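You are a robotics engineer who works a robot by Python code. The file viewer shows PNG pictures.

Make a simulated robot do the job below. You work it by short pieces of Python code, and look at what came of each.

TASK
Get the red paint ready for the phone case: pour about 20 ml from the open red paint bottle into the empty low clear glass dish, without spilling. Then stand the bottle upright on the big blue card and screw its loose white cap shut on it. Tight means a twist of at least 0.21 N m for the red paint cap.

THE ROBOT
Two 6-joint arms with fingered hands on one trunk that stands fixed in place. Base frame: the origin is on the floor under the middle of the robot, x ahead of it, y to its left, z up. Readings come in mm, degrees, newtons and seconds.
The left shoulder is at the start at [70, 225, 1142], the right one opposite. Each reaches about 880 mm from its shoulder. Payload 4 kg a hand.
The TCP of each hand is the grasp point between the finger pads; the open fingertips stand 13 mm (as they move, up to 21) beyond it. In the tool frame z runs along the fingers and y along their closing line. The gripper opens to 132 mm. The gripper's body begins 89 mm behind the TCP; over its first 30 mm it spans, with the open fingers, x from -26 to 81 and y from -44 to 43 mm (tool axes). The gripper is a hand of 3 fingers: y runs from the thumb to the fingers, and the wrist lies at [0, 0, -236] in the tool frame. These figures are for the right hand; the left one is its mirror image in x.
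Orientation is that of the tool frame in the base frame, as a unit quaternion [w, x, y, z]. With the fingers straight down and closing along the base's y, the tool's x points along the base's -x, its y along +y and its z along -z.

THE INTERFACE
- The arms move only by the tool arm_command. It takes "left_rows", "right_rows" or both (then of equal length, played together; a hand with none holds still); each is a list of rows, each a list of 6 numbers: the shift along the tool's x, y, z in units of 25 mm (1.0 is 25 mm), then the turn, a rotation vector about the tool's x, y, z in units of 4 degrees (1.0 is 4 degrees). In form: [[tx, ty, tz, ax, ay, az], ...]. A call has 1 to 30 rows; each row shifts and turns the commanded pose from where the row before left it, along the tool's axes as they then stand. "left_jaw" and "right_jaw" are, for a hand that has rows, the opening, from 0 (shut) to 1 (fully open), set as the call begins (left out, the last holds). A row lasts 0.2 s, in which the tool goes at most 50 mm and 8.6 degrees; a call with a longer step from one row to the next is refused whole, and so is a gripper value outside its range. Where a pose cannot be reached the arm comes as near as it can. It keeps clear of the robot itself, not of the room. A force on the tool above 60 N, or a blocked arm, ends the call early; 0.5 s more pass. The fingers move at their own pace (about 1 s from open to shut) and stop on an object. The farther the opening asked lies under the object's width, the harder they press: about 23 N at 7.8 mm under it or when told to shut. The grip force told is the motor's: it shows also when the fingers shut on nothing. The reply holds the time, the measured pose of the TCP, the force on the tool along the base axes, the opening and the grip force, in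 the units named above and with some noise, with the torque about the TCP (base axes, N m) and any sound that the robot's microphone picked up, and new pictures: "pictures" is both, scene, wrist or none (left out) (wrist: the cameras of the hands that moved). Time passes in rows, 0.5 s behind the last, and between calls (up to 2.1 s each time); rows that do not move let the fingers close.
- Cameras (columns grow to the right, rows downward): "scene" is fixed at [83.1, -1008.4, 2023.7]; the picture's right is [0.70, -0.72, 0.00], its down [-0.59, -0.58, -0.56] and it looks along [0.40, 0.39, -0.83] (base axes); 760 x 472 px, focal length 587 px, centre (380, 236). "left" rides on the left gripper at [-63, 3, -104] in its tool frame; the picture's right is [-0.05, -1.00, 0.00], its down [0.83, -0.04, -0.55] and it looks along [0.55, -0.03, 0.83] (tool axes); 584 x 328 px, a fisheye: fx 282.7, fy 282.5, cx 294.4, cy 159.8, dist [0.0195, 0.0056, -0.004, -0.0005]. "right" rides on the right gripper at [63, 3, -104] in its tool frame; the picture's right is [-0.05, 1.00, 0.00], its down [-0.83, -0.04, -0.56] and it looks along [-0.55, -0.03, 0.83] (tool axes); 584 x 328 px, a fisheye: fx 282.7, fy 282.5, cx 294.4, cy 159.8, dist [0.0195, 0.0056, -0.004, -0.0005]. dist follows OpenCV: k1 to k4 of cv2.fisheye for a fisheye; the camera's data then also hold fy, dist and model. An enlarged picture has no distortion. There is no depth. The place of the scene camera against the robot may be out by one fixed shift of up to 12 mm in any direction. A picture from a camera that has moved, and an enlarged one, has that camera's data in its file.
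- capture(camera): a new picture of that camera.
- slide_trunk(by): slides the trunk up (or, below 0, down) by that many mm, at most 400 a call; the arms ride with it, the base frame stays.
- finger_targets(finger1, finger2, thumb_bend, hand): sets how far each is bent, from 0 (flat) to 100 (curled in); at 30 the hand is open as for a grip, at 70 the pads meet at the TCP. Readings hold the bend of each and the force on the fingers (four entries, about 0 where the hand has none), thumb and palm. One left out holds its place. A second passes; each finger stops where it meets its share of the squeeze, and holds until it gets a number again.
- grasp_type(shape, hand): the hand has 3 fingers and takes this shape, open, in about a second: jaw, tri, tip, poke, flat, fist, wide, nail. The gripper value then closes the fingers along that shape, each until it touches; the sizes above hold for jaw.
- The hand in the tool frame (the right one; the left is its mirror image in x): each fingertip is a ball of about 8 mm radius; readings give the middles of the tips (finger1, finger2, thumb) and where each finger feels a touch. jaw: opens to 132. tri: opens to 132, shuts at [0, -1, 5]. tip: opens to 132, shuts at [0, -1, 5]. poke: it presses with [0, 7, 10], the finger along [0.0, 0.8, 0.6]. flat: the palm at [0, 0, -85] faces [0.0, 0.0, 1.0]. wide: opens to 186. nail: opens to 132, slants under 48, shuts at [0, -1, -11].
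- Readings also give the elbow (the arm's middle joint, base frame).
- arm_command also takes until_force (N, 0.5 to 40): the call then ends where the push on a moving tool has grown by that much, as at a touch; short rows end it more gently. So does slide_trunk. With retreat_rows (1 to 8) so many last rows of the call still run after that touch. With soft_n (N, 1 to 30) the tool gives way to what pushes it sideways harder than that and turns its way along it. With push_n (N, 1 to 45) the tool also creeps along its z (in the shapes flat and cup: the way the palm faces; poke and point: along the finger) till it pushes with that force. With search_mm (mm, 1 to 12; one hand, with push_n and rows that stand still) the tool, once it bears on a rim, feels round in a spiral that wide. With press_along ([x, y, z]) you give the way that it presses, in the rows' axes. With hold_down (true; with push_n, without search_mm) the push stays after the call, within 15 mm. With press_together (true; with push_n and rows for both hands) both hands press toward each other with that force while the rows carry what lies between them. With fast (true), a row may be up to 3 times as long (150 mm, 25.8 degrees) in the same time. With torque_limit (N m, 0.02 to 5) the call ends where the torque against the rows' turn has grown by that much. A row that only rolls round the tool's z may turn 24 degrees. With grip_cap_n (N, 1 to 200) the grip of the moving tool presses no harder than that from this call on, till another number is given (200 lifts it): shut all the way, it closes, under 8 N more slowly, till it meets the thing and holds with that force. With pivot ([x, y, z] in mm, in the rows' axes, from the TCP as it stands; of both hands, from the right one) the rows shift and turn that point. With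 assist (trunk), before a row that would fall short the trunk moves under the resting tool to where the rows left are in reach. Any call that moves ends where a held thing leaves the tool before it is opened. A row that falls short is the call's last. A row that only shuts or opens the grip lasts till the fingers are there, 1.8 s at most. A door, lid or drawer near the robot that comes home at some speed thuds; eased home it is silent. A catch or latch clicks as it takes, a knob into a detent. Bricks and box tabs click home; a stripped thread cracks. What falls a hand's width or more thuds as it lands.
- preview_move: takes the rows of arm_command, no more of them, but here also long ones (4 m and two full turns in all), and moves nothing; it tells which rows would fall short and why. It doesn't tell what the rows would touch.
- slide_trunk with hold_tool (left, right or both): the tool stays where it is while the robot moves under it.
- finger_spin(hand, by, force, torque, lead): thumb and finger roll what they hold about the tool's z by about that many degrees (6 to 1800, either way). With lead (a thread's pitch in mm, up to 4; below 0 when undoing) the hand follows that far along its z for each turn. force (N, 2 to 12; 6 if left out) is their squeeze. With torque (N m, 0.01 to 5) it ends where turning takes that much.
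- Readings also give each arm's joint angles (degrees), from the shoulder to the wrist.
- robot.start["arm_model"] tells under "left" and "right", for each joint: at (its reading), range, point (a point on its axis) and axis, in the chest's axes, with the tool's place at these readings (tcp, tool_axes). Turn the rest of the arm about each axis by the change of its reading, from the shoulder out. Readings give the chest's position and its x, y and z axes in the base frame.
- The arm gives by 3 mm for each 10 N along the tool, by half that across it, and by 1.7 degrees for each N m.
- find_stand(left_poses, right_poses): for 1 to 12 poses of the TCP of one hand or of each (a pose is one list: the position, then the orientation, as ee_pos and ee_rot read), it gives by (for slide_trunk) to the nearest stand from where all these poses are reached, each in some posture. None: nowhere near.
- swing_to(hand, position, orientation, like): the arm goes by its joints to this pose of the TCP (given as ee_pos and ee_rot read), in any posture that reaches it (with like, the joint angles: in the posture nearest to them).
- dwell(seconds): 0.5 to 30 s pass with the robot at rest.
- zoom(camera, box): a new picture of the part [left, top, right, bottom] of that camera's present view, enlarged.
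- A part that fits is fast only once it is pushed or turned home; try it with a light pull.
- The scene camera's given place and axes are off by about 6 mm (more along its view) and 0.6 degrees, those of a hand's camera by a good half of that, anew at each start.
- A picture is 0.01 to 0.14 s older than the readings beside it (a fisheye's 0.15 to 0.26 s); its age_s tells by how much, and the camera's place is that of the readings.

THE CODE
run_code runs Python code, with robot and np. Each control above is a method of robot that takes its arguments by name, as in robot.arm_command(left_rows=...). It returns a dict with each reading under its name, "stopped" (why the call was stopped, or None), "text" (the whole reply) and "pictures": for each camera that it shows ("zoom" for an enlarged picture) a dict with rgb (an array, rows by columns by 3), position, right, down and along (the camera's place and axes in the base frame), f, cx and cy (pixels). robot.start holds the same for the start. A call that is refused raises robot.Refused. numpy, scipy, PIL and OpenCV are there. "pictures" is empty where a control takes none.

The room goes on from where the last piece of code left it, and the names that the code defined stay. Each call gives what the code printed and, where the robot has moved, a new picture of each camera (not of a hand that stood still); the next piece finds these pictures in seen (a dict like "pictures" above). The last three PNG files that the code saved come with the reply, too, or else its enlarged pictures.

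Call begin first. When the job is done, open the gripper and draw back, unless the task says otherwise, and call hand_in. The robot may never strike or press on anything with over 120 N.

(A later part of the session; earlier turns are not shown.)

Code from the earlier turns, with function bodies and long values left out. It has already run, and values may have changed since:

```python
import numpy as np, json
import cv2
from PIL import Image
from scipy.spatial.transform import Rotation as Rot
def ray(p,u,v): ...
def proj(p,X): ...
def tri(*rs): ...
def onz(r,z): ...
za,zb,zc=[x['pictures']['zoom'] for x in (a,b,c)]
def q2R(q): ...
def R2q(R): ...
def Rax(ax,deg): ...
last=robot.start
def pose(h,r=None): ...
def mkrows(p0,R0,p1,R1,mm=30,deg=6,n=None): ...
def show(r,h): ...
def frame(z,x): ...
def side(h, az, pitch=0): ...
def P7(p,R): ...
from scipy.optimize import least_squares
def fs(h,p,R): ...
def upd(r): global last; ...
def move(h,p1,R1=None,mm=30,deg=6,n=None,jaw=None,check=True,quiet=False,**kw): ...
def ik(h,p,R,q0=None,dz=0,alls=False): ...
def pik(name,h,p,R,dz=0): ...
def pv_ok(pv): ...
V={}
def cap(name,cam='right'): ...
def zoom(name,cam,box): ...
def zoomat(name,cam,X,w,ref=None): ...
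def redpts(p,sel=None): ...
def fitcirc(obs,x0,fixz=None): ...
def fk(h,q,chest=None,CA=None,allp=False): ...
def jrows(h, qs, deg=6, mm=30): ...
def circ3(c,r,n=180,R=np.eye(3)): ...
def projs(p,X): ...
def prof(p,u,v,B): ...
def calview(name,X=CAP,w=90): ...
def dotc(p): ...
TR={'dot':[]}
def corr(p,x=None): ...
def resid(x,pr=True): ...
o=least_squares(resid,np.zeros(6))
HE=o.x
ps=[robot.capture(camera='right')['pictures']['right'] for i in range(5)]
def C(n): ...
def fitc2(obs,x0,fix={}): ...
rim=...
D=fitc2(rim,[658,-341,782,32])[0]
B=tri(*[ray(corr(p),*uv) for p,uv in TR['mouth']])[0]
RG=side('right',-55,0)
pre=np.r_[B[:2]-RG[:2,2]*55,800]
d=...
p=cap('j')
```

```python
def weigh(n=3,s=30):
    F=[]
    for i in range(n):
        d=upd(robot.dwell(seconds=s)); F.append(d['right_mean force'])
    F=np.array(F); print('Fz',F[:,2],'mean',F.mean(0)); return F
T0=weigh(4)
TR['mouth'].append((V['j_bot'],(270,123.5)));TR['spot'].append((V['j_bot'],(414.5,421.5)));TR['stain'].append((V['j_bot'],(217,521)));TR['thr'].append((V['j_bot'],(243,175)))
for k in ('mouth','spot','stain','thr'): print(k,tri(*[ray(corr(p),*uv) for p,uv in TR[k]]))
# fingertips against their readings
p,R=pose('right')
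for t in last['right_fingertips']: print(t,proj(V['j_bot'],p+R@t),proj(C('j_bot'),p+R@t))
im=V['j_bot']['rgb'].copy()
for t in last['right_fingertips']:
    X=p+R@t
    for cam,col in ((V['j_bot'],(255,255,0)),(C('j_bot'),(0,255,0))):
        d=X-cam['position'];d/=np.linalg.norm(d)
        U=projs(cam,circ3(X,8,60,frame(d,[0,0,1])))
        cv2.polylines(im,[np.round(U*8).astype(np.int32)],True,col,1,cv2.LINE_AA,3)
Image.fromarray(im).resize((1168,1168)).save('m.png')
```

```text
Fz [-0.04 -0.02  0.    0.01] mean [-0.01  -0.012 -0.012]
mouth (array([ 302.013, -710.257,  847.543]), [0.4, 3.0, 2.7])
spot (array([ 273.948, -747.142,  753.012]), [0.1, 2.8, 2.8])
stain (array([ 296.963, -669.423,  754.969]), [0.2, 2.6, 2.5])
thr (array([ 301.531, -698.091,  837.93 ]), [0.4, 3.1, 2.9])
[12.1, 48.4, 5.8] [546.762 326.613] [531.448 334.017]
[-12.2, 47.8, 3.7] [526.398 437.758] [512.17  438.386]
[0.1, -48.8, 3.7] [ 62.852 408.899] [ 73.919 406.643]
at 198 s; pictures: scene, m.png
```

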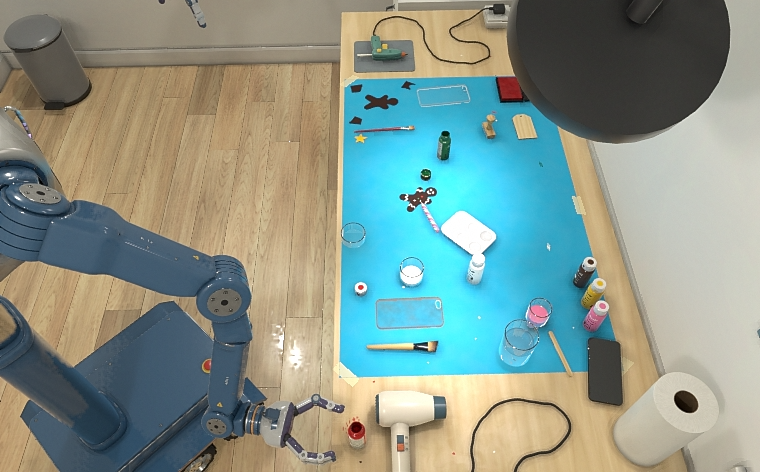

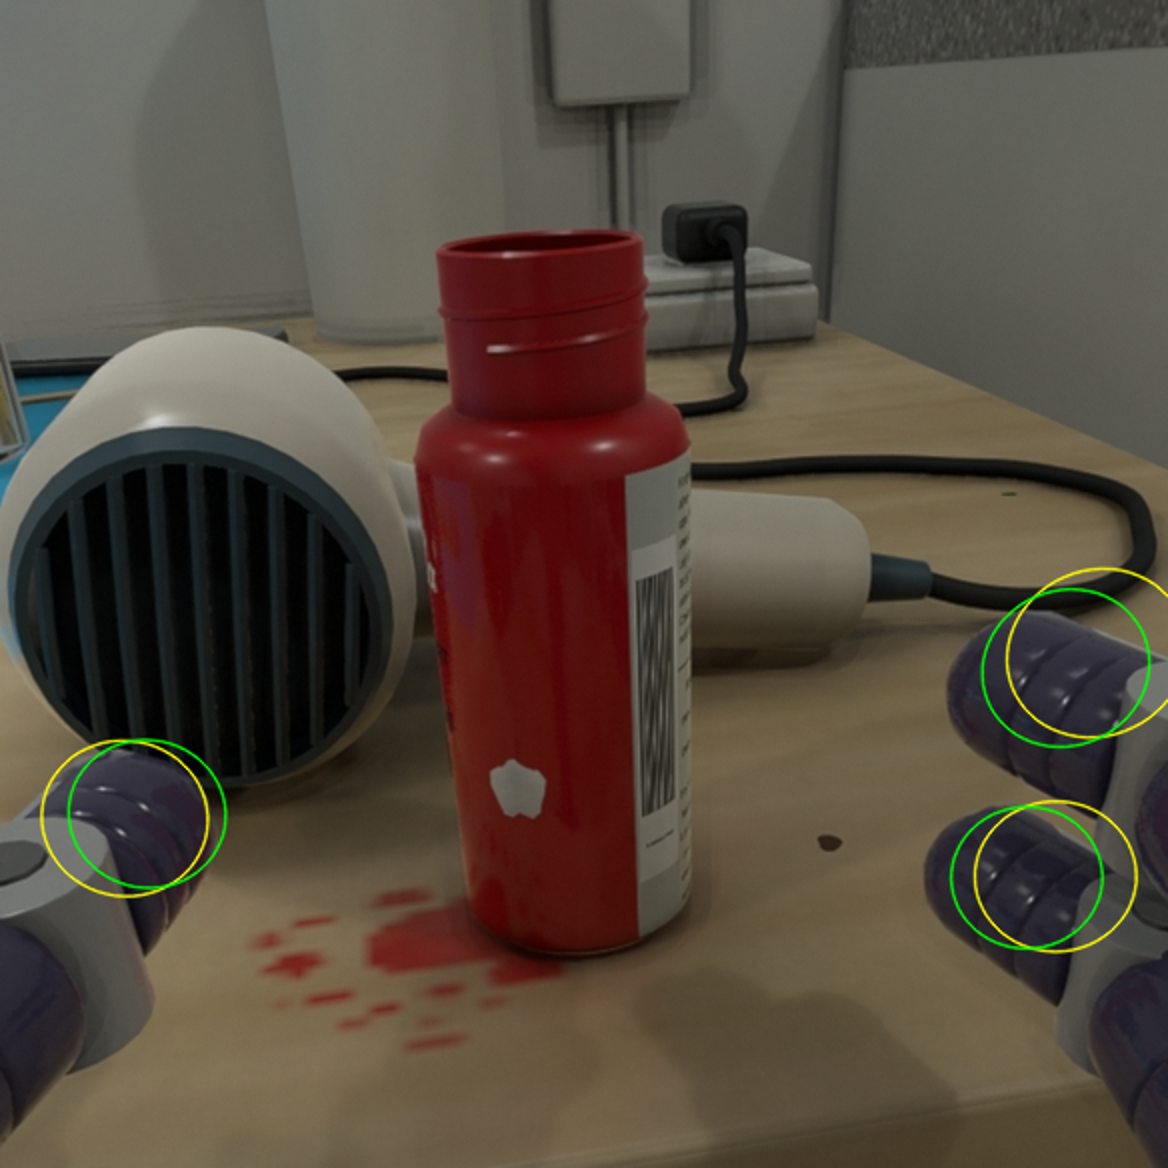

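```python
HE[0]=-0.3
def intool(cam,uv,axis,val):
    # point of pixel uv in the right tool frame, on the plane tool[axis]=val
    p,R=pose('right'); o,d=ray(cam,*uv); o=R.T@(o-p); d=R.T@d
    return (o+d*(val-o[axis])/d[axis]).round(1)
B=np.array([302,-712,846.])
print(intool(C('j_bot'),(270,123.5),2,53),intool(C('j_bot'),(290,455),2,53))
r=move('right',np.r_[B[:2]-RG[:2,2]*22,799],RG,mm=10,jaw=0.52)
p=cap('l'); zoomat('l_bot','right',(302,-712,800),328,p)
```

```text
[48.1 -3.2 53. ] [-48.5  -2.   53. ]
right t 199.3 pos [ 291.4 -693.   799.1] z [ 0.571 -0.821 -0.003] x [ 0.002 -0.003  1.   ] F [0.8, 0.5, 0.4] T [-0.01, -0.04, -0.05] open 67.5 grip 0.2 J [47.3, 35.7, 0.0, 67.5, 25.1, 92.9, 117.9] stopped None
at 199 s; pictures: scene, right, 192_zoom.png
```

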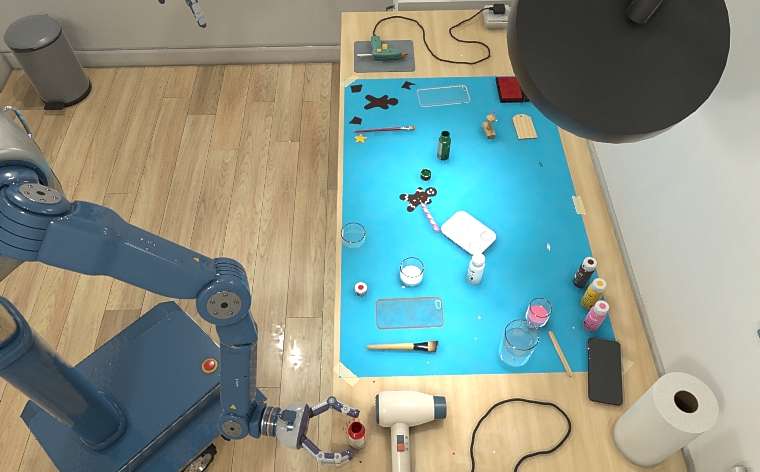

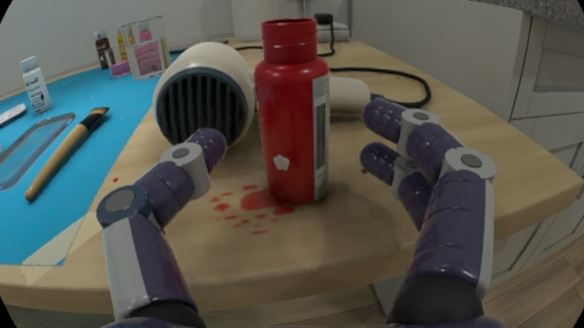

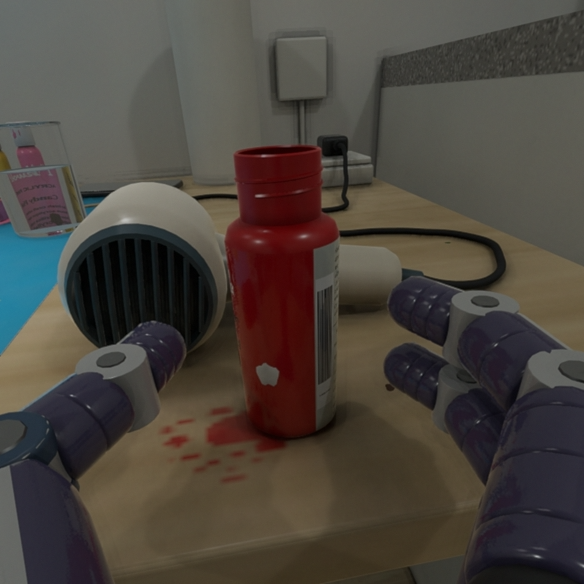

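```python
def cyl(cam,uvl,uvr,r):
    # axis (y,z) in the tool frame of an upright cylinder with radius r from two edge pixels
    p,R=pose('right'); ds=[]
    for uv in (uvl,uvr):
        o,d=ray(cam,*uv); o=R.T@(o-p); d=(R.T@d)[1:]; ds.append(d/np.linalg.norm(d))
    ha=np.arccos(ds[0]@ds[1])/2; m=ds[0]+ds[1]; m/=np.linalg.norm(m)
    return (o[1:]+m*r/np.sin(ha)).round(1)
for rr in (17.5,18,18.4): print(rr,cyl(C('l_bot'),(226,245),(339,240),rr),cyl(C('l_bot'),(247,410),(336,410),rr))
print('neck',cyl(C('l_bot'),(234,154),(321,150),12.5))
print(tri(ray(C('l_bot'),277.5,152),ray(C('h_top'),290,266)),tri(ray(C('l_bot'),228,478),ray(C('h_bot'),235,481)))
print('scene',onz(ray(za,259,243),846)+ (np.array([558.2,-458.6,779.7])-onz(ray(zb,265,324),779.7)))
zoom('s1','scene',[290,380,410,472]);
```

```text
17.5 [ 2.1 20.4] [ 3.  18.8]
18 [ 2.  24.1] [ 3.  22.5]
18.4 [ 2. 27.] [ 3.  25.4]
neck [ 1.6 24.9]
(array([ 300.446, -709.68 ,  849.144]), [0.4, 0.4]) (array([ 293.001, -666.542,  764.182]), [0.7, 0.7])
scene [ 303.649 -705.978  846.   ]
at 199 s; pictures: 194_zoom.png
```

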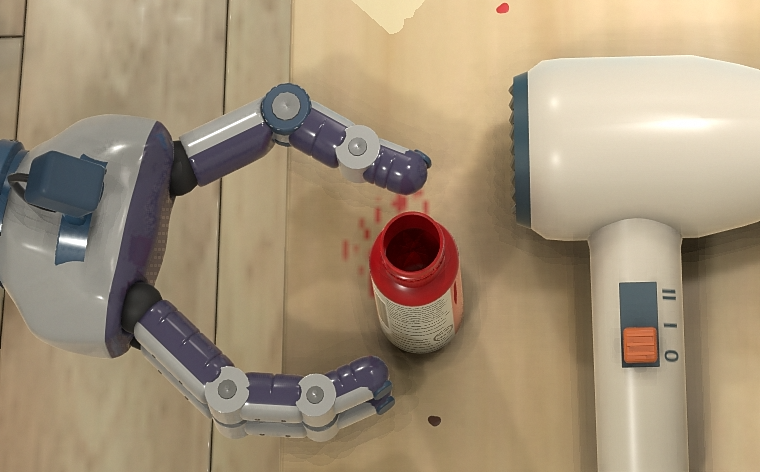

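```python
p,R=pose('right'); s=V['s1']
print(last['right_fingertips'])
th=onz(ray(s,407,173),799); f1=onz(ray(s,370,376),811)
off=[(p+R@last['right_fingertips'][2])-th,(p+R@last['right_fingertips'][0])-f1]; print(off)
for zm in (846,849,852):
    m=onz(ray(s,412,243),zm)+np.mean(off,0); print(zm,m,R.T@(m-p))
print('mouth dia',np.linalg.norm(onz(ray(s,381,243),849)-onz(ray(s,444,243),849)), 'body',np.linalg.norm(onz(ray(s,370,268),824)-onz(ray(s,458,268),824)))
```

```text
[[11.0, 42.0, 5.1], [-11.6, 41.7, 4.6], [-0.1, -42.8, 4.1]]
[array([ 6.268, 31.131, -0.015]), array([ 5.157, 31.151, -0.914])]
846 [ 301.43  -704.447  845.535] [46.483 -1.69  14.978]
849 [ 300.888 -705.141  848.535] [49.484 -0.848 15.229]
852 [ 300.347 -705.836  851.535] [52.485 -0.006 15.481]
mouth dia 24.344436893003486 body 34.568486104539424
at 199 s; pictures: none, as the robot has not moved
```

```python
def rel(h,d,rot=(0,0,0),n=1,hold=0,jaw=None,quiet=False,**kw):
    rows=[[float(x) for x in np.r_[np.array(d)/25/n,np.array(rot)/4/n]]]*n+[[0]*6]*hold
    a={h+'_rows':rows}
    if jaw is not None:a[h+'_jaw']=jaw
    r=upd(robot.arm_command(**a,**kw))
    if not quiet: show(r,h)
    return r
r=rel('right',(0,1,15),n=4)
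r=rel('right',(0,0,0),n=4,jaw=0.36)
zoom('s2','scene',[290,380,410,472]);
```

```text
right t 200.3 pos [ 298.7 -705.   797.8] z [ 0.571 -0.821 -0.003] x [ 0.002 -0.003  1.   ] F [0.9, 0.5, 0.3] T [0.0, -0.02, -0.01] open 67.6 grip 0.0 J [47.1, 36.3, 0.0, 65.0, 24.6, 90.6, 117.3] stopped None
right t 201.9 pos [ 298.5 -704.8  797.7] z [ 0.571 -0.821 -0.003] x [ 0.002 -0.003  1.   ] F [-0.8, 0.2, 0.0] T [0.0, 0.0, 0.02] open 46.4 grip 0.0 J [47.2, 36.3, 0.0, 65.0, 24.6, 90.6, 117.3] stopped None
at 202 s; pictures: scene, right, 197_zoom.png
```

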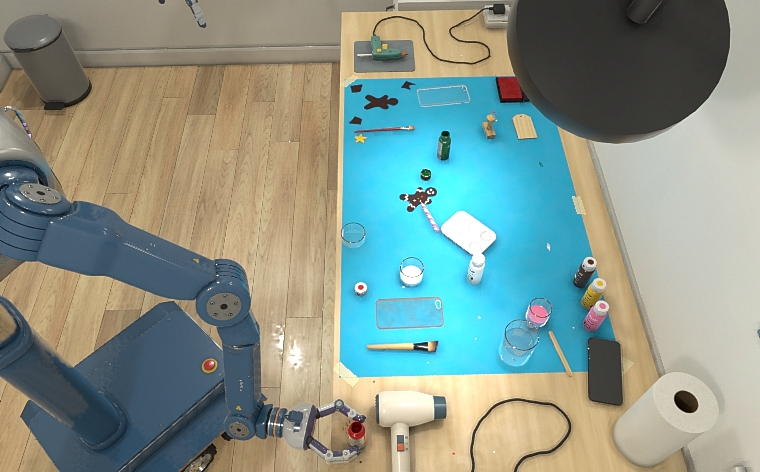

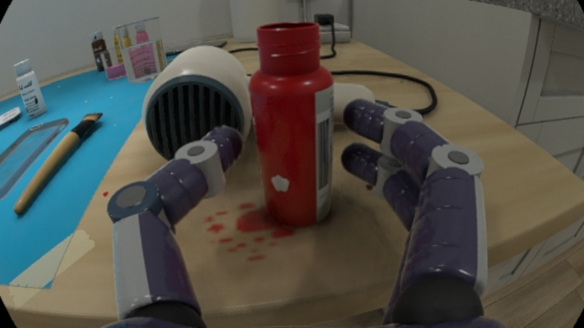

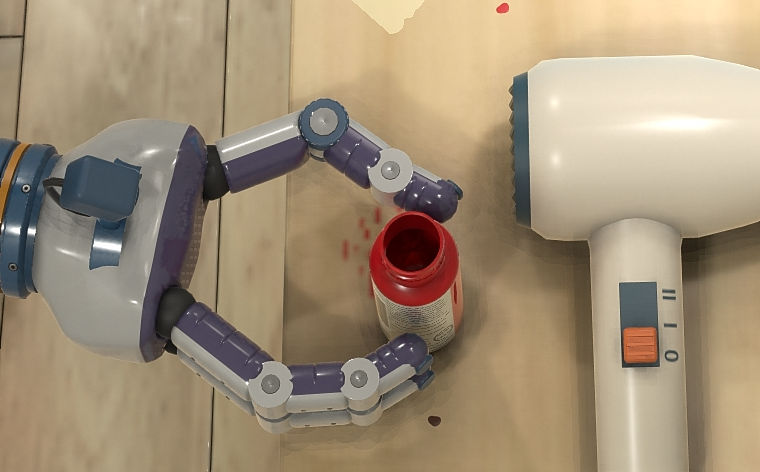

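```python
r=rel('right',(0,0,0),n=6,jaw=0.0,grip_cap_n=14)
print(r['right_finger forces'],r['right_fingertips'],r.get('right_mean force'))
print([ (k,v) for k,v in r.items() if 'touch' in k or 'sound' in k])
zoom('s3','scene',[290,380,410,472]);
```

```text
right t 204.1 pos [ 298.6 -704.9  797.7] z [ 0.572 -0.82  -0.004] x [ 0.001 -0.004  1.   ] F [0.5, -0.7, -0.4] T [-0.04, -0.04, 0.01] open 30.3 grip 13.6 J [47.2, 36.3, 0.0, 65.0, 24.6, 90.6, 117.3] stopped None
[6.3, 6.2, 0.1, 0.1, 12.7, 0.1] [[11.3, 23.7, 5.3], [-12.4, 23.9, 5.0], [0.3, -22.1, 4.5]] [0.17, 0.15, 0.0]
[('right_touch', [[12.0, 17.3, 4.2], [-12.1, 18.1, 4.7], [0.1, -15.1, 4.6]])]
at 204 s; pictures: scene, right, 200_zoom.png
```

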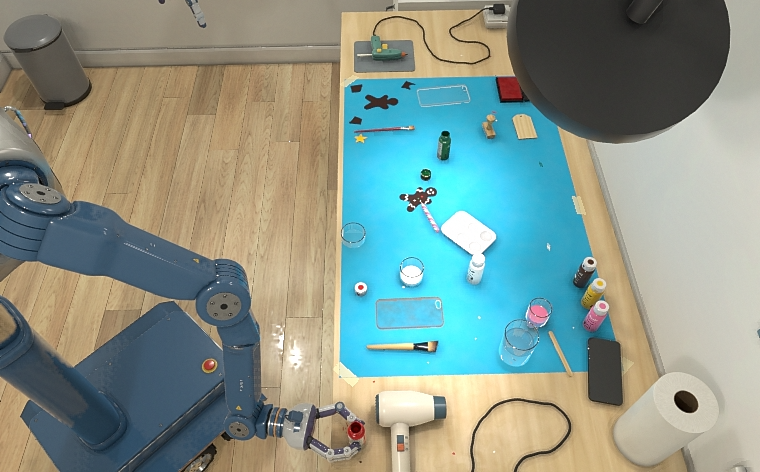

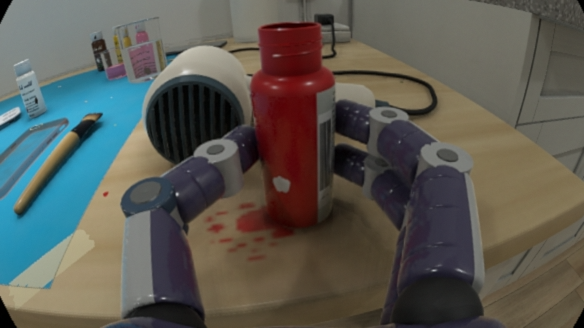

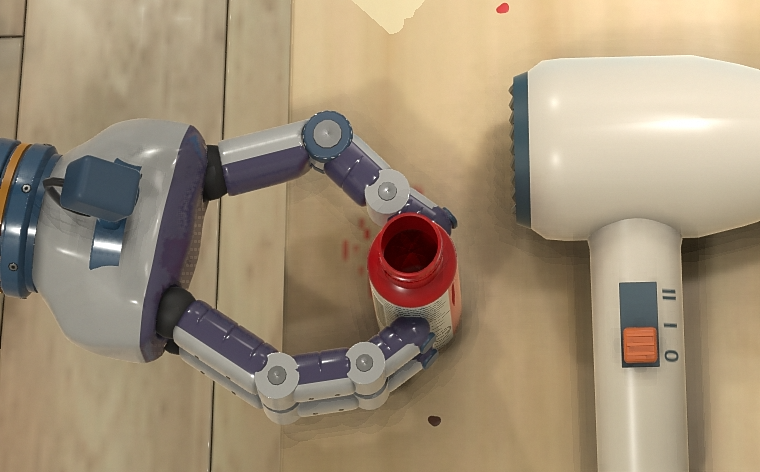

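```python
ZGRASP=pose('right')[0][2]; RGRASP=pose('right')[1]
cap('grasp')
r=rel('right',(20,0,0),n=5)
r=rel('right',(60,0,-10),n=6)
W0=weigh(6)
print(last['right_finger forces'],last['right_touch'])
p=cap('m'); zoom('m_bot','right',[200,0,390,240]);
```

```text
right t 205.5 pos [ 298.5 -705.7  816.6] z [ 0.572 -0.82   0.001] x [-0.001  0.001  1.   ] F [-0.3, 0.6, -0.5] T [0.04, -0.05, -0.03] open 30.1 grip 13.5 J [51.3, 38.9, 0.0, 70.4, 21.3, 93.4, 116.9] stopped None
right t 207.0 pos [ 291.6 -697.6  877.7] z [ 0.57  -0.821  0.003] x [-0.003  0.001  1.   ] F [0.2, 0.7, -1.5] T [0.01, 0.01, -0.02] open 30.1 grip 14.1 J [66.1, 50.4, 0.0, 88.4, 7.4, 102.5, 110.8] stopped None
Fz [-0.72 -0.68 -0.75 -0.72 -0.72 -0.78] mean [-0.015 -0.02  -0.728]
[6.3, 6.3, 0.0, 0.0, 12.7, 0.0] [[11.5, 18.4, 3.4], [-11.9, 17.1, 5.4], [-0.1, -14.3, 4.2]]
at 387 s; pictures: scene, right, 212_zoom.png
```

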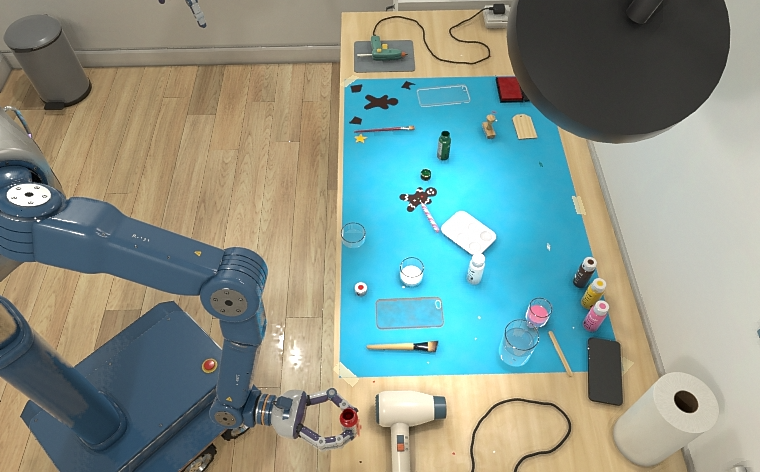

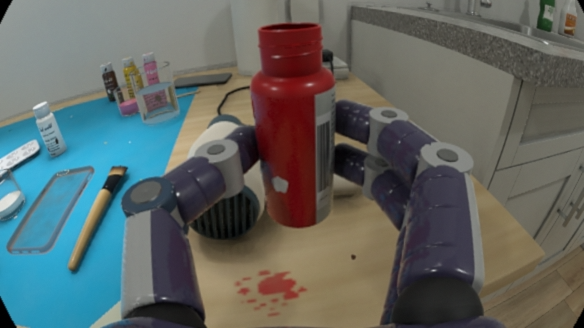

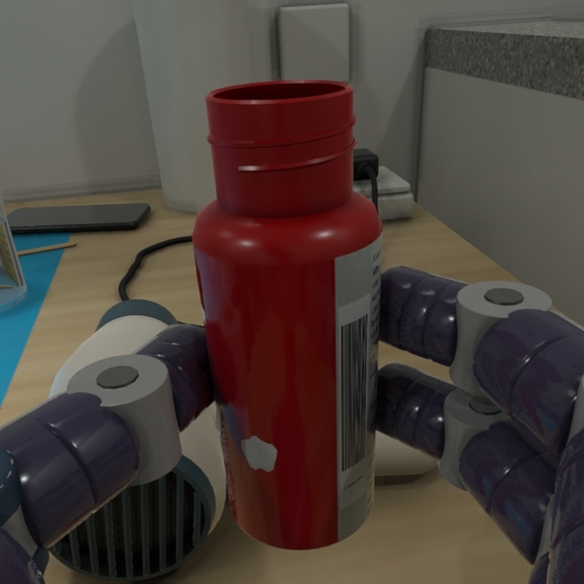

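```python
cm=C('m_bot')
for rr in (17,17.5): print(rr,cyl(cm,(193,245),(382,235),rr))
print('mouth',intool(cm,(280,92),2,3),intool(cm,(206,97),2,3),intool(cm,(353,87),2,3))
print('neck bottom',intool(cm,(217,205),2,3),intool(cm,(353,195),2,3),'shoulder',intool(cm,(193,245),2,3),intool(cm,(382,235),2,3))
print('base front',intool(cm,(300,550),2,3-16))
print('inner',intool(cm,(213,96),2,3),intool(cm,(347,87),2,3))
# retained volume against tilt
def vret(theta,Rb=16.2,Rn=11.3,H=92,hs=69,hn=76):
    t=np.radians(theta); s=np.linspace(0,H,400); r=np.interp(s,[0,hs,hn,H],[Rb,Rb,Rn,Rn])
    lev=-Rn+(H-s)/np.tan(t); u=np.clip(lev/r,-1,1)
    A=r*r*(np.pi/2+np.arcsin(u)+u*np.sqrt(1-u*u))
    return np.trapezoid(A,s)/1000
print([(t,round(vret(t),1)) for t in (1,40,50,55,60,65,70,72,74,76,78,80,82,84,86,90)])
```

```text
17 [ 2.  -1.6]
17.5 [2.  1.6]
mouth [52.5  1.7  3. ] [ 52.2 -10.7   3. ] [52.8 13.9  3. ]
neck bottom [ 34.3 -10.7   3. ] [35.2 14.2  3. ] shoulder [ 26.9 -16.    3. ] [27.5 19.9  3. ]
base front [-39.7   2.3 -13. ]
inner [52.3 -9.5  3. ] [52.8 12.9  3. ]
[(1, np.float64(67.4)), (40, np.float64(63.6)), (50, np.float64(61.0)), (55, np.float64(59.1)), (60, np.float64(56.4)), (65, np.float64(52.8)), (70, np.float64(47.3)), (72, np.float64(44.2)), (74, np.float64(40.4)), (76, np.float64(36.1)), (78, np.float64(31.5)), (80, np.float64(26.8)), (82, np.float64(22.1)), (84, np.float64(17.6)), (86, np.float64(13.2)), (90, np.float64(5.6))]
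at 387 s; pictures: none, as the robot has not moved
```

```python
MOUTH=np.array([52.5,1.7,2.5]); ZT=757.
DC=np.array([655.5,-336.5])
def pourpose(th,al,psi,lipz,back=5):
    phi=np.radians(al+90-psi); u=np.array([np.cos(phi),np.sin(phi),0])
    R=Rax(np.cross([0,0,1],u),th)@side('right',al,0)
    lip=MOUTH+12*np.array([0,-np.cos(np.radians(psi)),np.sin(np.radians(psi))])
    L=np.r_[DC-back*u[:2],lipz]
    return L-R@lip,R,lip
def lipz(th): return float(np.interp(th,[0,30,45,60,68,75,90],[885,865,845,827,818,814,812]))
def bottlepts():
    P=[]
    for x,r in [(-41,17.5),(-20,17.5),(0,17.5),(15,17.5),(27,17.5),(35,12.5),(52.5,12.5)]:
        for a in np.linspace(0,2*np.pi,24,endpoint=False): P.append([x,1.7+r*np.cos(a),2.5+r*np.sin(a)])
    return np.array(P)
def handpts():
    P=[]
    for x,pts in [(0,[(-22,4.5),(-38,-15),(-58,-42),(-36,-85)]),(12,[(24,5),(38,-12),(52,-45),(22,-88)]),(-12,[(24,5),(38,-12),(52,-45),(22,-88)])]:
        for (a,b) in zip(pts[:-1],pts[1:]):
            for t in np.linspace(0,1,5): P.append([x,a[0]+(b[0]-a[0])*t,a[1]+(b[1]-a[1])*t])
    return np.array(P)
def clear(p,R):
    out=[]
    for P,rad in ((bottlepts(),0),(handpts(),11)):
        W=p+P@R.T; rr=np.linalg.norm(W[:,:2]-DC,axis=1)
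        out+= [W[:,2].min()-rad-ZT, np.min(np.hypot(np.maximum(np.abs(rr-31)-1.5,0),np.maximum(W[:,2]-790,0)))-rad]
    return np.round(out).tolist()
for al,psi in [(-20,40),(-35,40),(-10,35)]:
    q=np.array([80,10,0,90,15,90,90.]);print(al,psi)
    for th in (0,30,45,60,70,80,90):
        p,R,lip=pourpose(th,al,psi,lipz(th)); q,e=ik('right',p,R,q)
        print('  ',th,p.round(),q.round(),round(e,1),clear(p,R))
for pt,az,pit in [((600,-120,800),-60,0),((600,-120,780),-65,-10),((620,-150,800),-70,0),((600,-100,800),-70,-15)]:
    pik(str((pt,az,pit)),'left',pt,side('left',az,pit))
```

```text
-20 40
   0 [ 639. -343.  832.] [71.  4.  0. 70. 16. 90. 92.] 0.0 [34.0, 2.0, 52.0, 20.0]
   30 [ 618. -355.  826.] [84.  6.  0. 88. 17. 76. 69.] 0.0 [24.0, 10.0, 48.0, 15.0]
   45 [ 610. -359.  817.] [88.  5.  0. 90. 23. 66. 54.] 0.0 [18.0, 15.0, 35.0, 3.0]
   60 [ 605. -362.  811.] [91.  3.  0. 90. 34. 56. 37.] 0.0 [19.0, 14.0, 26.0, 6.0]
   70 [ 603. -363.  810.] [92.  1.  0. 88. 45. 51. 23.] 0.0 [23.0, 11.0, 24.0, 10.0]
   80 [ 603. -363.  816.] [94. -1.  0. 86. 58. 47.  5.] 0.0 [35.0, 14.0, 29.0, 15.0]
   90 [ 604. -363.  824.] [ 95.  -3.   0.  82.  72.  45. -14.] 0.0 [50.0, 17.0, 37.0, 19.0]
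-35 40
   0 [ 638. -338.  832.] [70. -3.  0. 64. 38. 87. 86.] 0.0 [34.0, 2.0, 52.0, 20.0]
   30 [ 614. -344.  826.] [84. -3.  0. 83. 42. 72. 66.] 0.0 [24.0, 10.0, 48.0, 15.0]
   45 [ 606. -347.  817.] [87. -4.  0. 85. 49. 62. 51.] 0.0 [18.0, 15.0, 35.0, 3.0]
   60 [ 600. -348.  811.] [90. -5.  0. 83. 61. 53. 31.] 0.0 [19.0, 14.0, 26.0, 6.0]
   70 [ 598. -349.  810.] [91. -5.  0. 81. 72. 49. 14.] 0.0 [23.0, 11.0, 24.0, 10.0]
   80 [ 598. -349.  816.] [92. -6.  0. 77. 85. 48. -5.] 0.0 [35.0, 14.0, 29.0, 15.0]
   90 [ 599. -348.  824.] [ 92.  -7.   0.  71.  98.  50. -26.] 0.0 [50.0, 17.0, 37.0, 19.0]
-10 35
   0 [ 641. -346.  832.] [70. 10.  0. 70.  1. 90. 94.] 0.0 [34.0, 2.0, 52.0, 20.0]
   30 [ 624. -364.  826.] [82. 13.  0. 86.  0. 78. 67.] 0.0 [24.0, 10.0, 46.0, 14.0]
   45 [ 618. -370.  816.] [86. 12.  0. 89.  6. 70. 52.] 0.0 [18.0, 15.0, 32.0, 2.0]
   60 [ 613. -374.  811.] [89. 10.  0. 90. 15. 63. 36.] 0.0 [19.0, 14.0, 23.0, 5.0]
   70 [ 612. -376.  810.] [90.  7.  0. 90. 24. 58. 24.] 0.0 [23.0, 11.0, 20.0, 9.0]
   80 [ 612. -376.  816.] [92.  5.  0. 89. 34. 54. 11.] 0.0 [35.0, 14.0, 25.0, 14.0]
   90 [ 613. -375.  824.] [93.  2.  0. 88. 45. 52. -4.] 0.0 [50.0, 17.0, 33.0, 18.0]
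((600, -120, 800), -60, 0) 0 [([51, -13, 0, 24, -55, 67, 107], [320.0, 152.0, 1066.0]), ([51, -13, 0, 24, 125, -67, -73], [320.0, 152.0, 1066.0])]
((600, -120, 780), -65, -10) 0 []
((620, -150, 800), -70, 0) 0 []
((600, -100, 800), -70, -15) 0 []
at 387 s; pictures: none, as the robot has not moved
```

```python
def lipz(th): return float(np.interp(th,[0,30,45,60,68,75,80,90],[905,880,860,838,827,820,816,813]))
AL,PSI=-20,45
q=np.array([80,10,0,90,15,90,90.])
for th in (0,15,30,45,52,60,65,70,75,80,90):
    p,R,lip=pourpose(th,AL,PSI,lipz(th)); q,e=ik('right',p,R,q)
    print('  ',th,p.round(),q.round(),round(e,1),clear(p,R))
pt=np.array([575,-105,835.]);RL=side('left',-65,0)@Rax([0,0,1],180)
s=ik('left',pt,RL);print(s)
q=[x for x in s if x[5]>0][0]
rows,P=jrows('left',[last['left_joint angles'],q])
print([p.round().tolist() for p,_ in P[::4]])
```

```text
0 [ 638. -341.  852.] [75.  5.  0. 75. 16. 92. 92.] 0.0 [54.0, 22.0, 72.0, 40.0]
   15 [ 626. -347.  845.] [81.  6.  0. 86. 15. 84. 82.] 0.0 [44.0, 12.0, 69.0, 39.0]
   30 [ 616. -352.  841.] [88.  6.  0. 93. 17. 75. 70.] 0.0 [39.0, 16.0, 63.0, 30.0]
   45 [ 608. -355.  832.] [92.  5.  0. 95. 24. 63. 56.] 0.0 [33.0, 25.0, 51.0, 19.0]
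   52 [ 605. -357.  827.] [94.  4.  0. 95. 29. 58. 49.] 0.0 [31.0, 25.0, 45.0, 15.0]
   60 [ 603. -358.  823.] [95.  3.  0. 93. 36. 52. 38.] 0.0 [29.0, 23.0, 38.0, 13.0]
   65 [ 602. -358.  820.] [96.  2.  0. 92. 42. 48. 31.] 0.0 [30.0, 21.0, 35.0, 13.0]
   70 [ 601. -359.  819.] [96.  1.  0. 90. 49. 45. 22.] 0.0 [31.0, 18.0, 33.0, 14.0]
   75 [ 601. -359.  819.] [96. -0.  0. 88. 56. 43. 13.] 0.0 [33.0, 17.0, 32.0, 15.0]
   80 [ 601. -359.  819.] [97. -1.  0. 86. 65. 41.  2.] 0.0 [37.0, 16.0, 33.0, 16.0]
   90 [ 602. -358.  826.] [ 97.  -3.   0.  81.  83.  41. -21.] 0.0 [50.0, 18.0, 39.0, 21.0]
[array([ 66.687, -12.202,   0.   ,  51.347, -55.516,  77.402, -80.834]), array([ 66.67 , -12.21 ,   0.   ,  51.316, 124.486, -77.389,  99.174])]
[[662.0, 224.0, 1176.0], [713.0, 235.0, 1119.0], [749.0, 236.0, 1077.0], [780.0, 228.0, 1038.0], [803.0, 210.0, 1001.0], [817.0, 183.0, 966.0], [821.0, 148.0, 933.0], [812.0, 106.0, 903.0], [791.0, 60.0, 877.0], [749.0, 5.0, 852.0], [687.0, -49.0, 836.0], [612.0, -91.0, 833.0]]
at 387 s; pictures: none, as the robot has not moved
```

```python
r=upd(robot.swing_to(hand='left',position=pt.tolist(),orientation=R2q(RL),like=s[0].tolist()));show(r,'left');show(r,'right')
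p=cap('L0','left'); zoomat('L0_dish','left',np.r_[DC,775],100,p);
```

```text
left t 391.3 pos [ 576.  -105.7  833.9] z [ 0.423 -0.906  0.004] x [-0.004  0.002  1.   ] F [-0.3, 0.4, 0.5] T [-0.01, 0.02, 0.02] open 132.2 grip 0.0 J [66.4, -12.1, 0.0, 50.2, -55.8, 77.1, -80.2] stopped None
right t 391.3 pos [ 292.  -697.5  877.4] z [ 0.572 -0.82   0.003] x [-0.003  0.001  1.   ] F [-0.8, 0.7, -0.7] T [0.0, 0.01, -0.01] open 30.1 grip 13.8 J [65.9, 50.2, 0.0, 88.3, 7.5, 102.5, 110.9] stopped None
at 391 s; pictures: scene, left, 216_zoom.png
```

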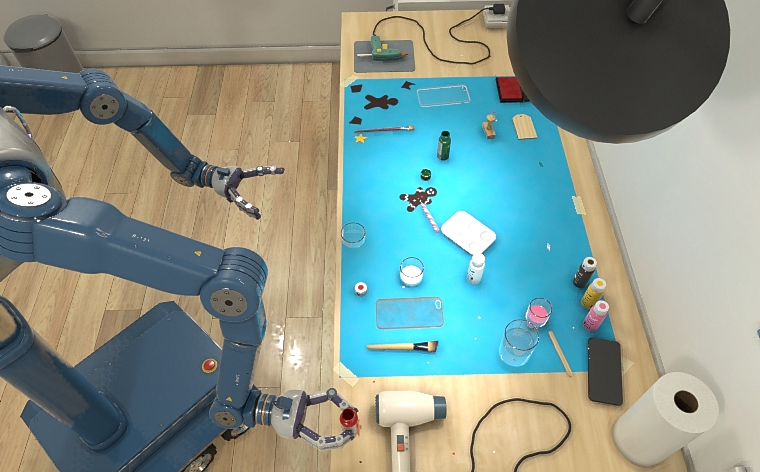

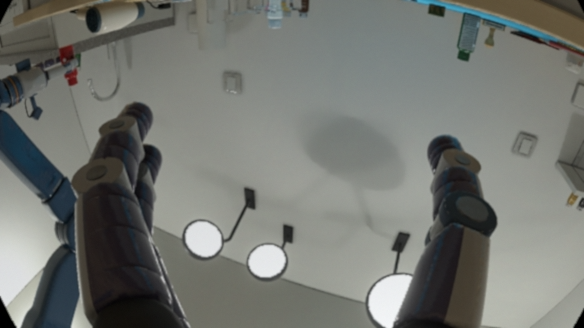

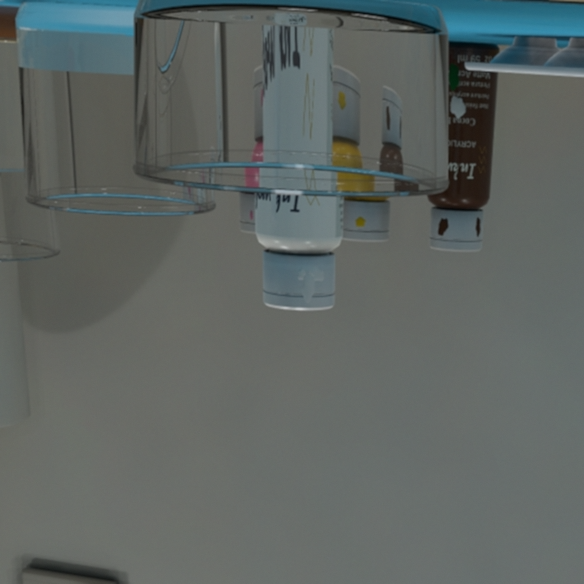

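```python
RL=side('left',-65,18)@Rax([0,0,1],180)
r=move('left',(585,-112,797),RL,mm=10,deg=3)
def zl(name,X,w,h=None,save=None):
    p=robot.capture(camera='left')['pictures']['left']; u,v=proj(p,X); h=h or w
    z=zoom(name,'left',[round(u-w/2),round(v-h/2),round(u+w/2),round(v+h/2)])
    if save: Image.fromarray(z['rgb'][::-1,::-1]).save(save)
    return z
z=zl('L1_dish',np.r_[DC,780],80,save='l.png'); print(z['position'],z['f'])
```

```text
left t 393.1 pos [ 584.4 -112.   799.5] z [ 0.398 -0.865 -0.307] x [ 0.133 -0.276  0.952] F [0.5, 0.0, -0.8] T [0.01, 0.0, 0.03] open 132.2 grip 0.0 J [73.8, -14.7, 0.0, 57.5, -56.2, 59.2, -78.5] stopped None
[532.4  -5.2 770.8] 1873.2
at 393 s; pictures: scene, left, l.png
```

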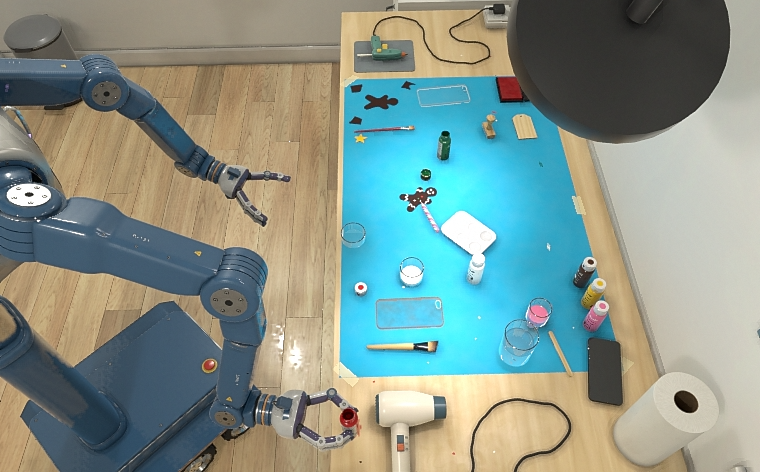

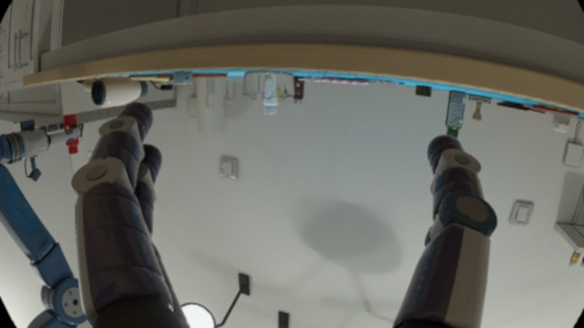

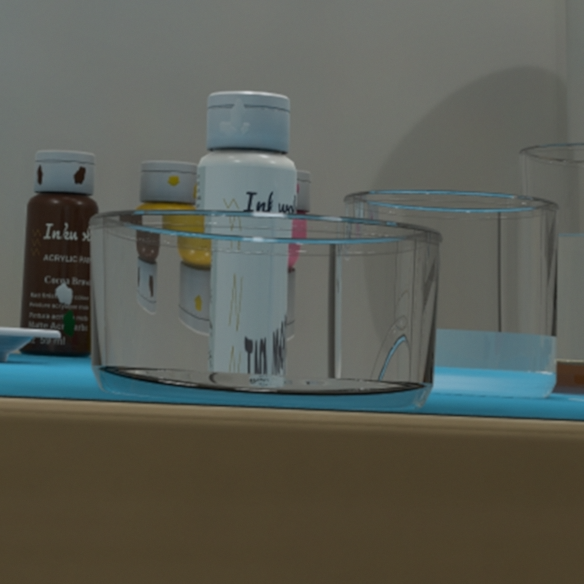

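```python
r=move('right',(330,-630,890),side('right',-55,0),mm=15,deg=3)
r=move('right',(480,-490,880),side('right',-40,0),mm=15,deg=3)
p,R,lip=pourpose(0,AL,PSI,lipz(0))
r=move('right',p+[0,0,10],R,mm=15,deg=3)
W1=weigh(6)
z=zl('L2',np.r_[DC,830],150,save='l.png')
```

```text
right t 394.8 pos [ 331.1 -629.4  889.4] z [ 0.571 -0.821  0.003] x [-0.002  0.003  1.   ] F [-0.4, -0.1, -1.0] T [-0.01, 0.01, -0.03] open 30.1 grip 13.9 J [72.7, 43.4, 0.0, 98.4, 13.7, 108.7, 107.3] stopped None
right t 398.6 pos [ 480.5 -491.2  880.3] z [ 0.766 -0.643 -0.008] x [ 0.006 -0.005  1.   ] F [-0.3, 0.7, -0.5] T [-0.02, 0.01, -0.01] open 30.1 grip 13.9 J [77.8, 21.2, 0.0, 96.8, 20.1, 106.2, 101.1] stopped None
right t 402.1 pos [ 638.1 -341.5  863.2] z [ 0.939 -0.344 -0.002] x [0.004 0.004 1.   ] F [0.7, 0.6, -0.6] T [-0.04, 0.02, -0.01] open 30.1 grip 13.8 J [76.8, 4.8, 0.0, 77.8, 15.5, 91.6, 91.5] stopped None
Fz [-0.71 -0.74 -0.73 -0.79 -0.74 -0.7 ] mean [ 0.002 -0.003 -0.735]
at 582 s; pictures: scene, right, l.png
```

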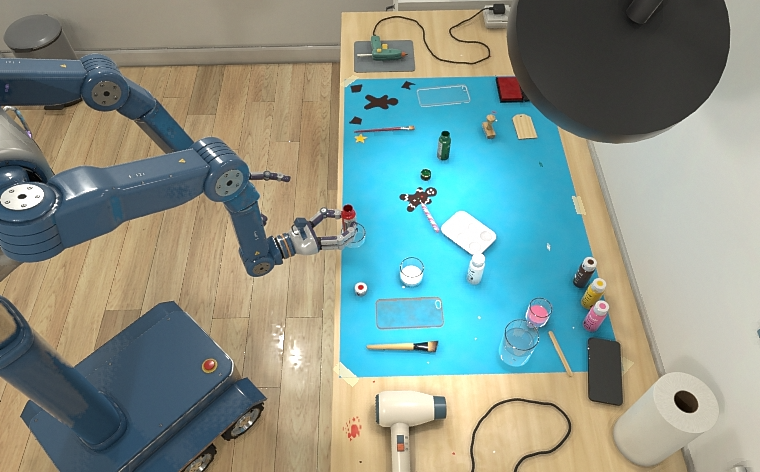

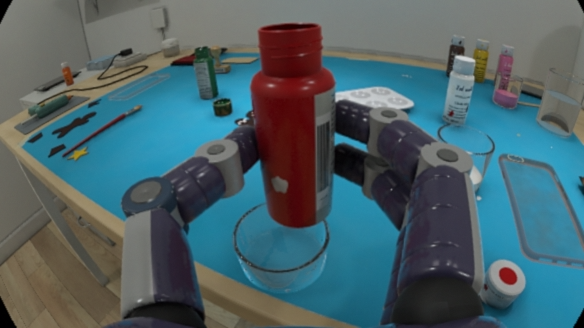

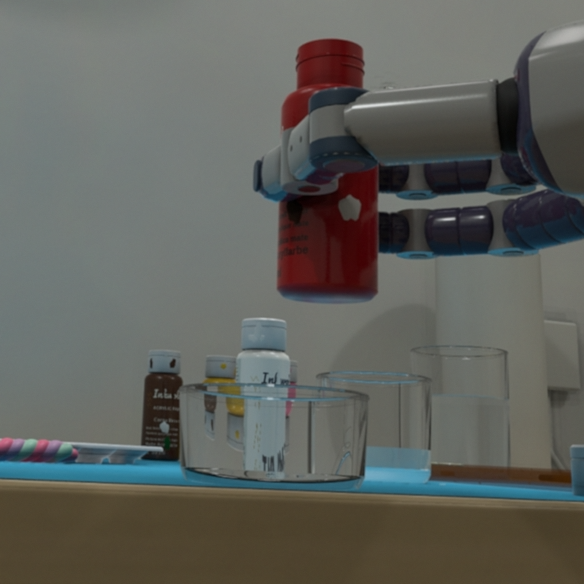

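```python
TH=0.0
OFF=np.array([0,0,10.])
def tiltrows(th0,th1,step,off0,off1):
    n=int(max(1,np.ceil(abs(th1-th0)/step)))
    P=[]
    for t in np.linspace(0,1,n+1):
        th=th0+(th1-th0)*t; p,R,_=pourpose(th,AL,PSI,lipz(th)); P.append((p+off0+(off1-off0)*t,R))
    rows=[]
    for (pa,Ra),(pb,Rb) in zip(P[:-1],P[1:]): rows+=mkrows(pa,Ra,pb,Rb,n=1)
    return rows
def state():
    p,R=pose('right'); ax=R[:,0]; th=np.degrees(np.arccos(ax[2]))
    dn=np.array([0,0,-1.])+ax*ax[2]; dn/=np.linalg.norm(dn)
    L=p+R@MOUTH+12*dn
    print('t',last['time_s'],'cmd',TH,'tilt %.1f'%th,'lip',L.round(1),'az',round(np.degrees(np.arctan2(ax[1],ax[0])),1),'open',last['right_opening'],last['stopped'],last.get('sound'))
def tilt(th,step=2,off=None,hold=0):
    global TH,OFF
    off=OFF if off is None else np.array(off,float)
    rows=tiltrows(TH,th,step,OFF,off)+[[0]*6]*hold
    for i in range(0,len(rows),30):
        r=upd(robot.arm_command(right_rows=rows[i:i+30]))
        if r['stopped']: print('STOPPED',r['stopped']);break
    TH=th;OFF=off;state();return r
r=tilt(45,2,off=[0,0,0])
z=zl('L3',np.r_[DC,820],130,save='l.png')
p=cap('n'); z=zoomat('n_z','right',np.r_[DC,810],328,p); Image.fromarray(z['rgb']).save('r.png')
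z=zoom('s4','scene',[300,195,420,270]); Image.fromarray(z['rgb']).save('s.png')
```

```text
t 587.1 cmd 45 tilt 44.8 lip [ 650.  -337.5  861.2] az 24.9 open 30.1 None None
at 589 s; pictures: scene, right, l.png, r.png, s.png
```

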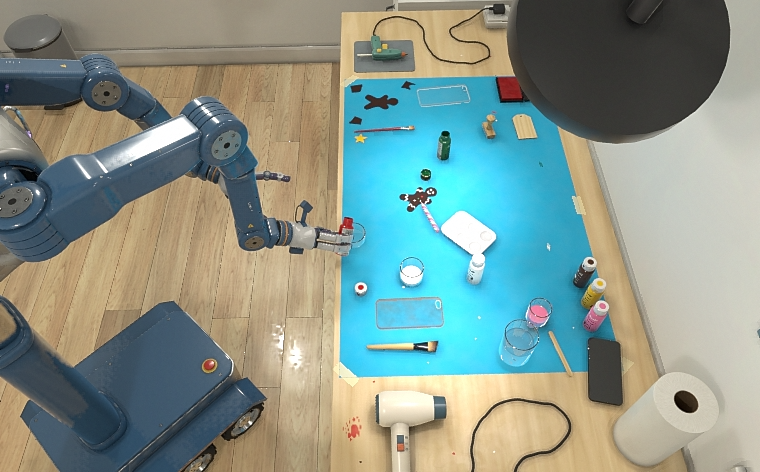

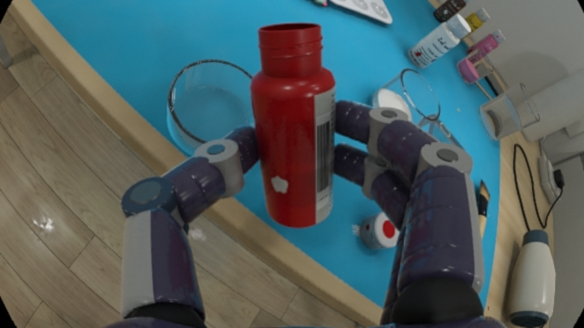

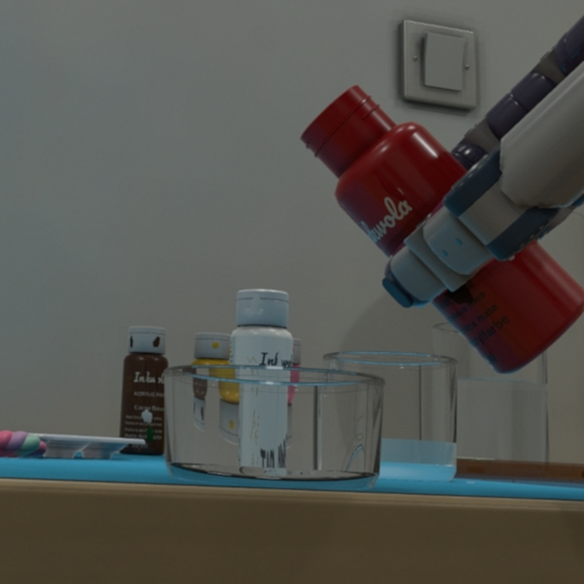

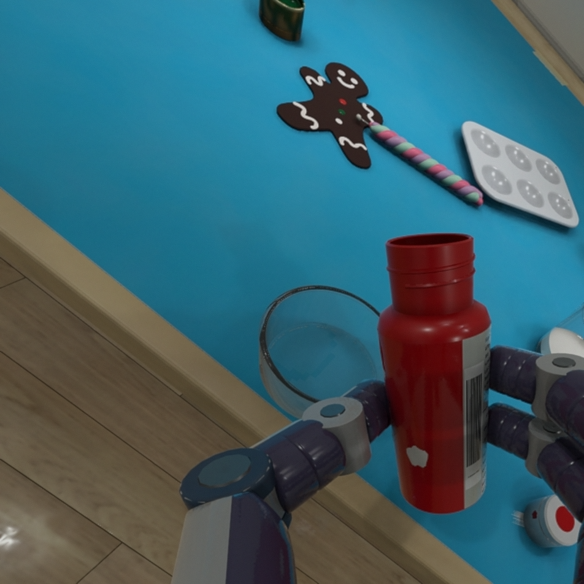

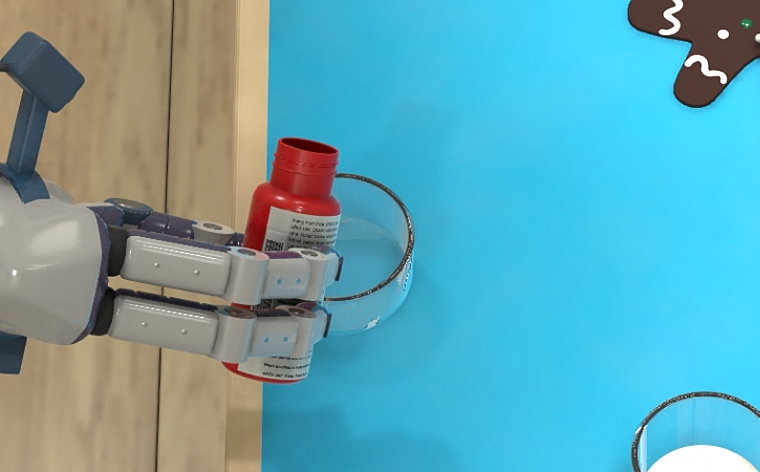

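```python
s=V['s4'];p,R=pose('right');M=p+R@MOUTH
print('mouth',M,'scene mouth',onz(ray(s,308.5,146),M[2]),'scene dish',fitc2([(zb,[(186,110),(284,108),(235,68),(235,149)])],[655,-350,789,32],{2:789})[0])
print('wrist dish',fitc2([(C('n_z'),[(259,340),(310,285),(275,298),(360,297),(285,386)])],[655,-336,789,32],{2:789}))
l=V['L3'];f=lambda u,v:(583-u,583-v)
print('left mouth',tri(ray(l,*f(330,111)),ray(s,308.5,146)),'left dish',tri(ray(l,*f(275,376)),ray(zb,235,108.5)))
```

```text
mouth [ 642.259 -341.039  869.66 ] scene mouth [ 631.329 -368.431  869.66 ] scene dish [ 646.3  -364.37  789.     31.92]
wrist dish (array([ 654.44, -336.49,  789.  ,   32.  ]), array([ 0.1, -0.1,  0. ,  0.1, -0. ]))
left mouth (array([ 640.346, -362.22 ,  871.315]), [9.9, 9.9]) left dish (array([ 655.946, -358.454,  787.519]), [9.0, 9.0])
at 589 s; pictures: none, as the robot has not moved
```

```python
pl=robot.capture(camera='left')['pictures']['left']
u,v=proj(pl,np.r_[DC,800]); LB=[round(u-42),round(v-42),round(u+42),round(v+42)]
def lview(name=None):
    z=zoom('Lv','left',LB)
    if name: V[name]=z
    return z['rgb'][::-1,::-1].copy()
def redmask(im):
    im=im.astype(int); return (im[...,0]>1.9*im[...,1]+8)&(im[...,0]>1.9*im[...,2]+8)
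r=tilt(52,1)
base=lview('Lbase'); bm=cv2.dilate(redmask(base).astype(np.uint8),np.ones((5,5)))>0
def newred(im):
    m=redmask(im)&~bm; return int(m[300:,:].sum())
print(newred(lview()))
while TH<60:
    r=tilt(TH+1,0.5,hold=3); im=lview(); n=newred(im); print(n)
    if n>30: break
Image.fromarray(np.hstack([base,im])).save('l.png')
```

```text
t 591.1 cmd 52 tilt 51.6 lip [ 649.7 -338.   850.2] az 25.4 open 30.1 None None
0
t 593.6 cmd 53 tilt 52.6 lip [ 650.4 -338.2  849.2] az 25.2 open 30.1 None None
0
t 595.6 cmd 54 tilt 53.5 lip [ 650.8 -338.3  848.3] az 25.3 open 30.1 None None
0
t 597.6 cmd 55 tilt 54.8 lip [ 650.1 -338.3  847. ] az 25.3 open 30.1 None None
0
t 599.6 cmd 56 tilt 55.5 lip [ 649.5 -336.7  846.1] az 25.5 open 30.1 None None
0
t 601.6 cmd 57 tilt 56.8 lip [ 650.3 -337.9  842.7] az 25.0 open 30.1 None None
0
t 603.6 cmd 58 tilt 57.5 lip [ 650.6 -337.8  841.9] az 25.3 open 30.1 None None
0
t 605.6 cmd 59 tilt 58.7 lip [ 650.6 -338.6  840.9] az 24.9 open 30.1 None None
0
t 607.7 cmd 60 tilt 59.8 lip [ 651.5 -337.7  839.3] az 25.1 open 30.1 None None
0
at 609 s; pictures: scene, right, l.png
```

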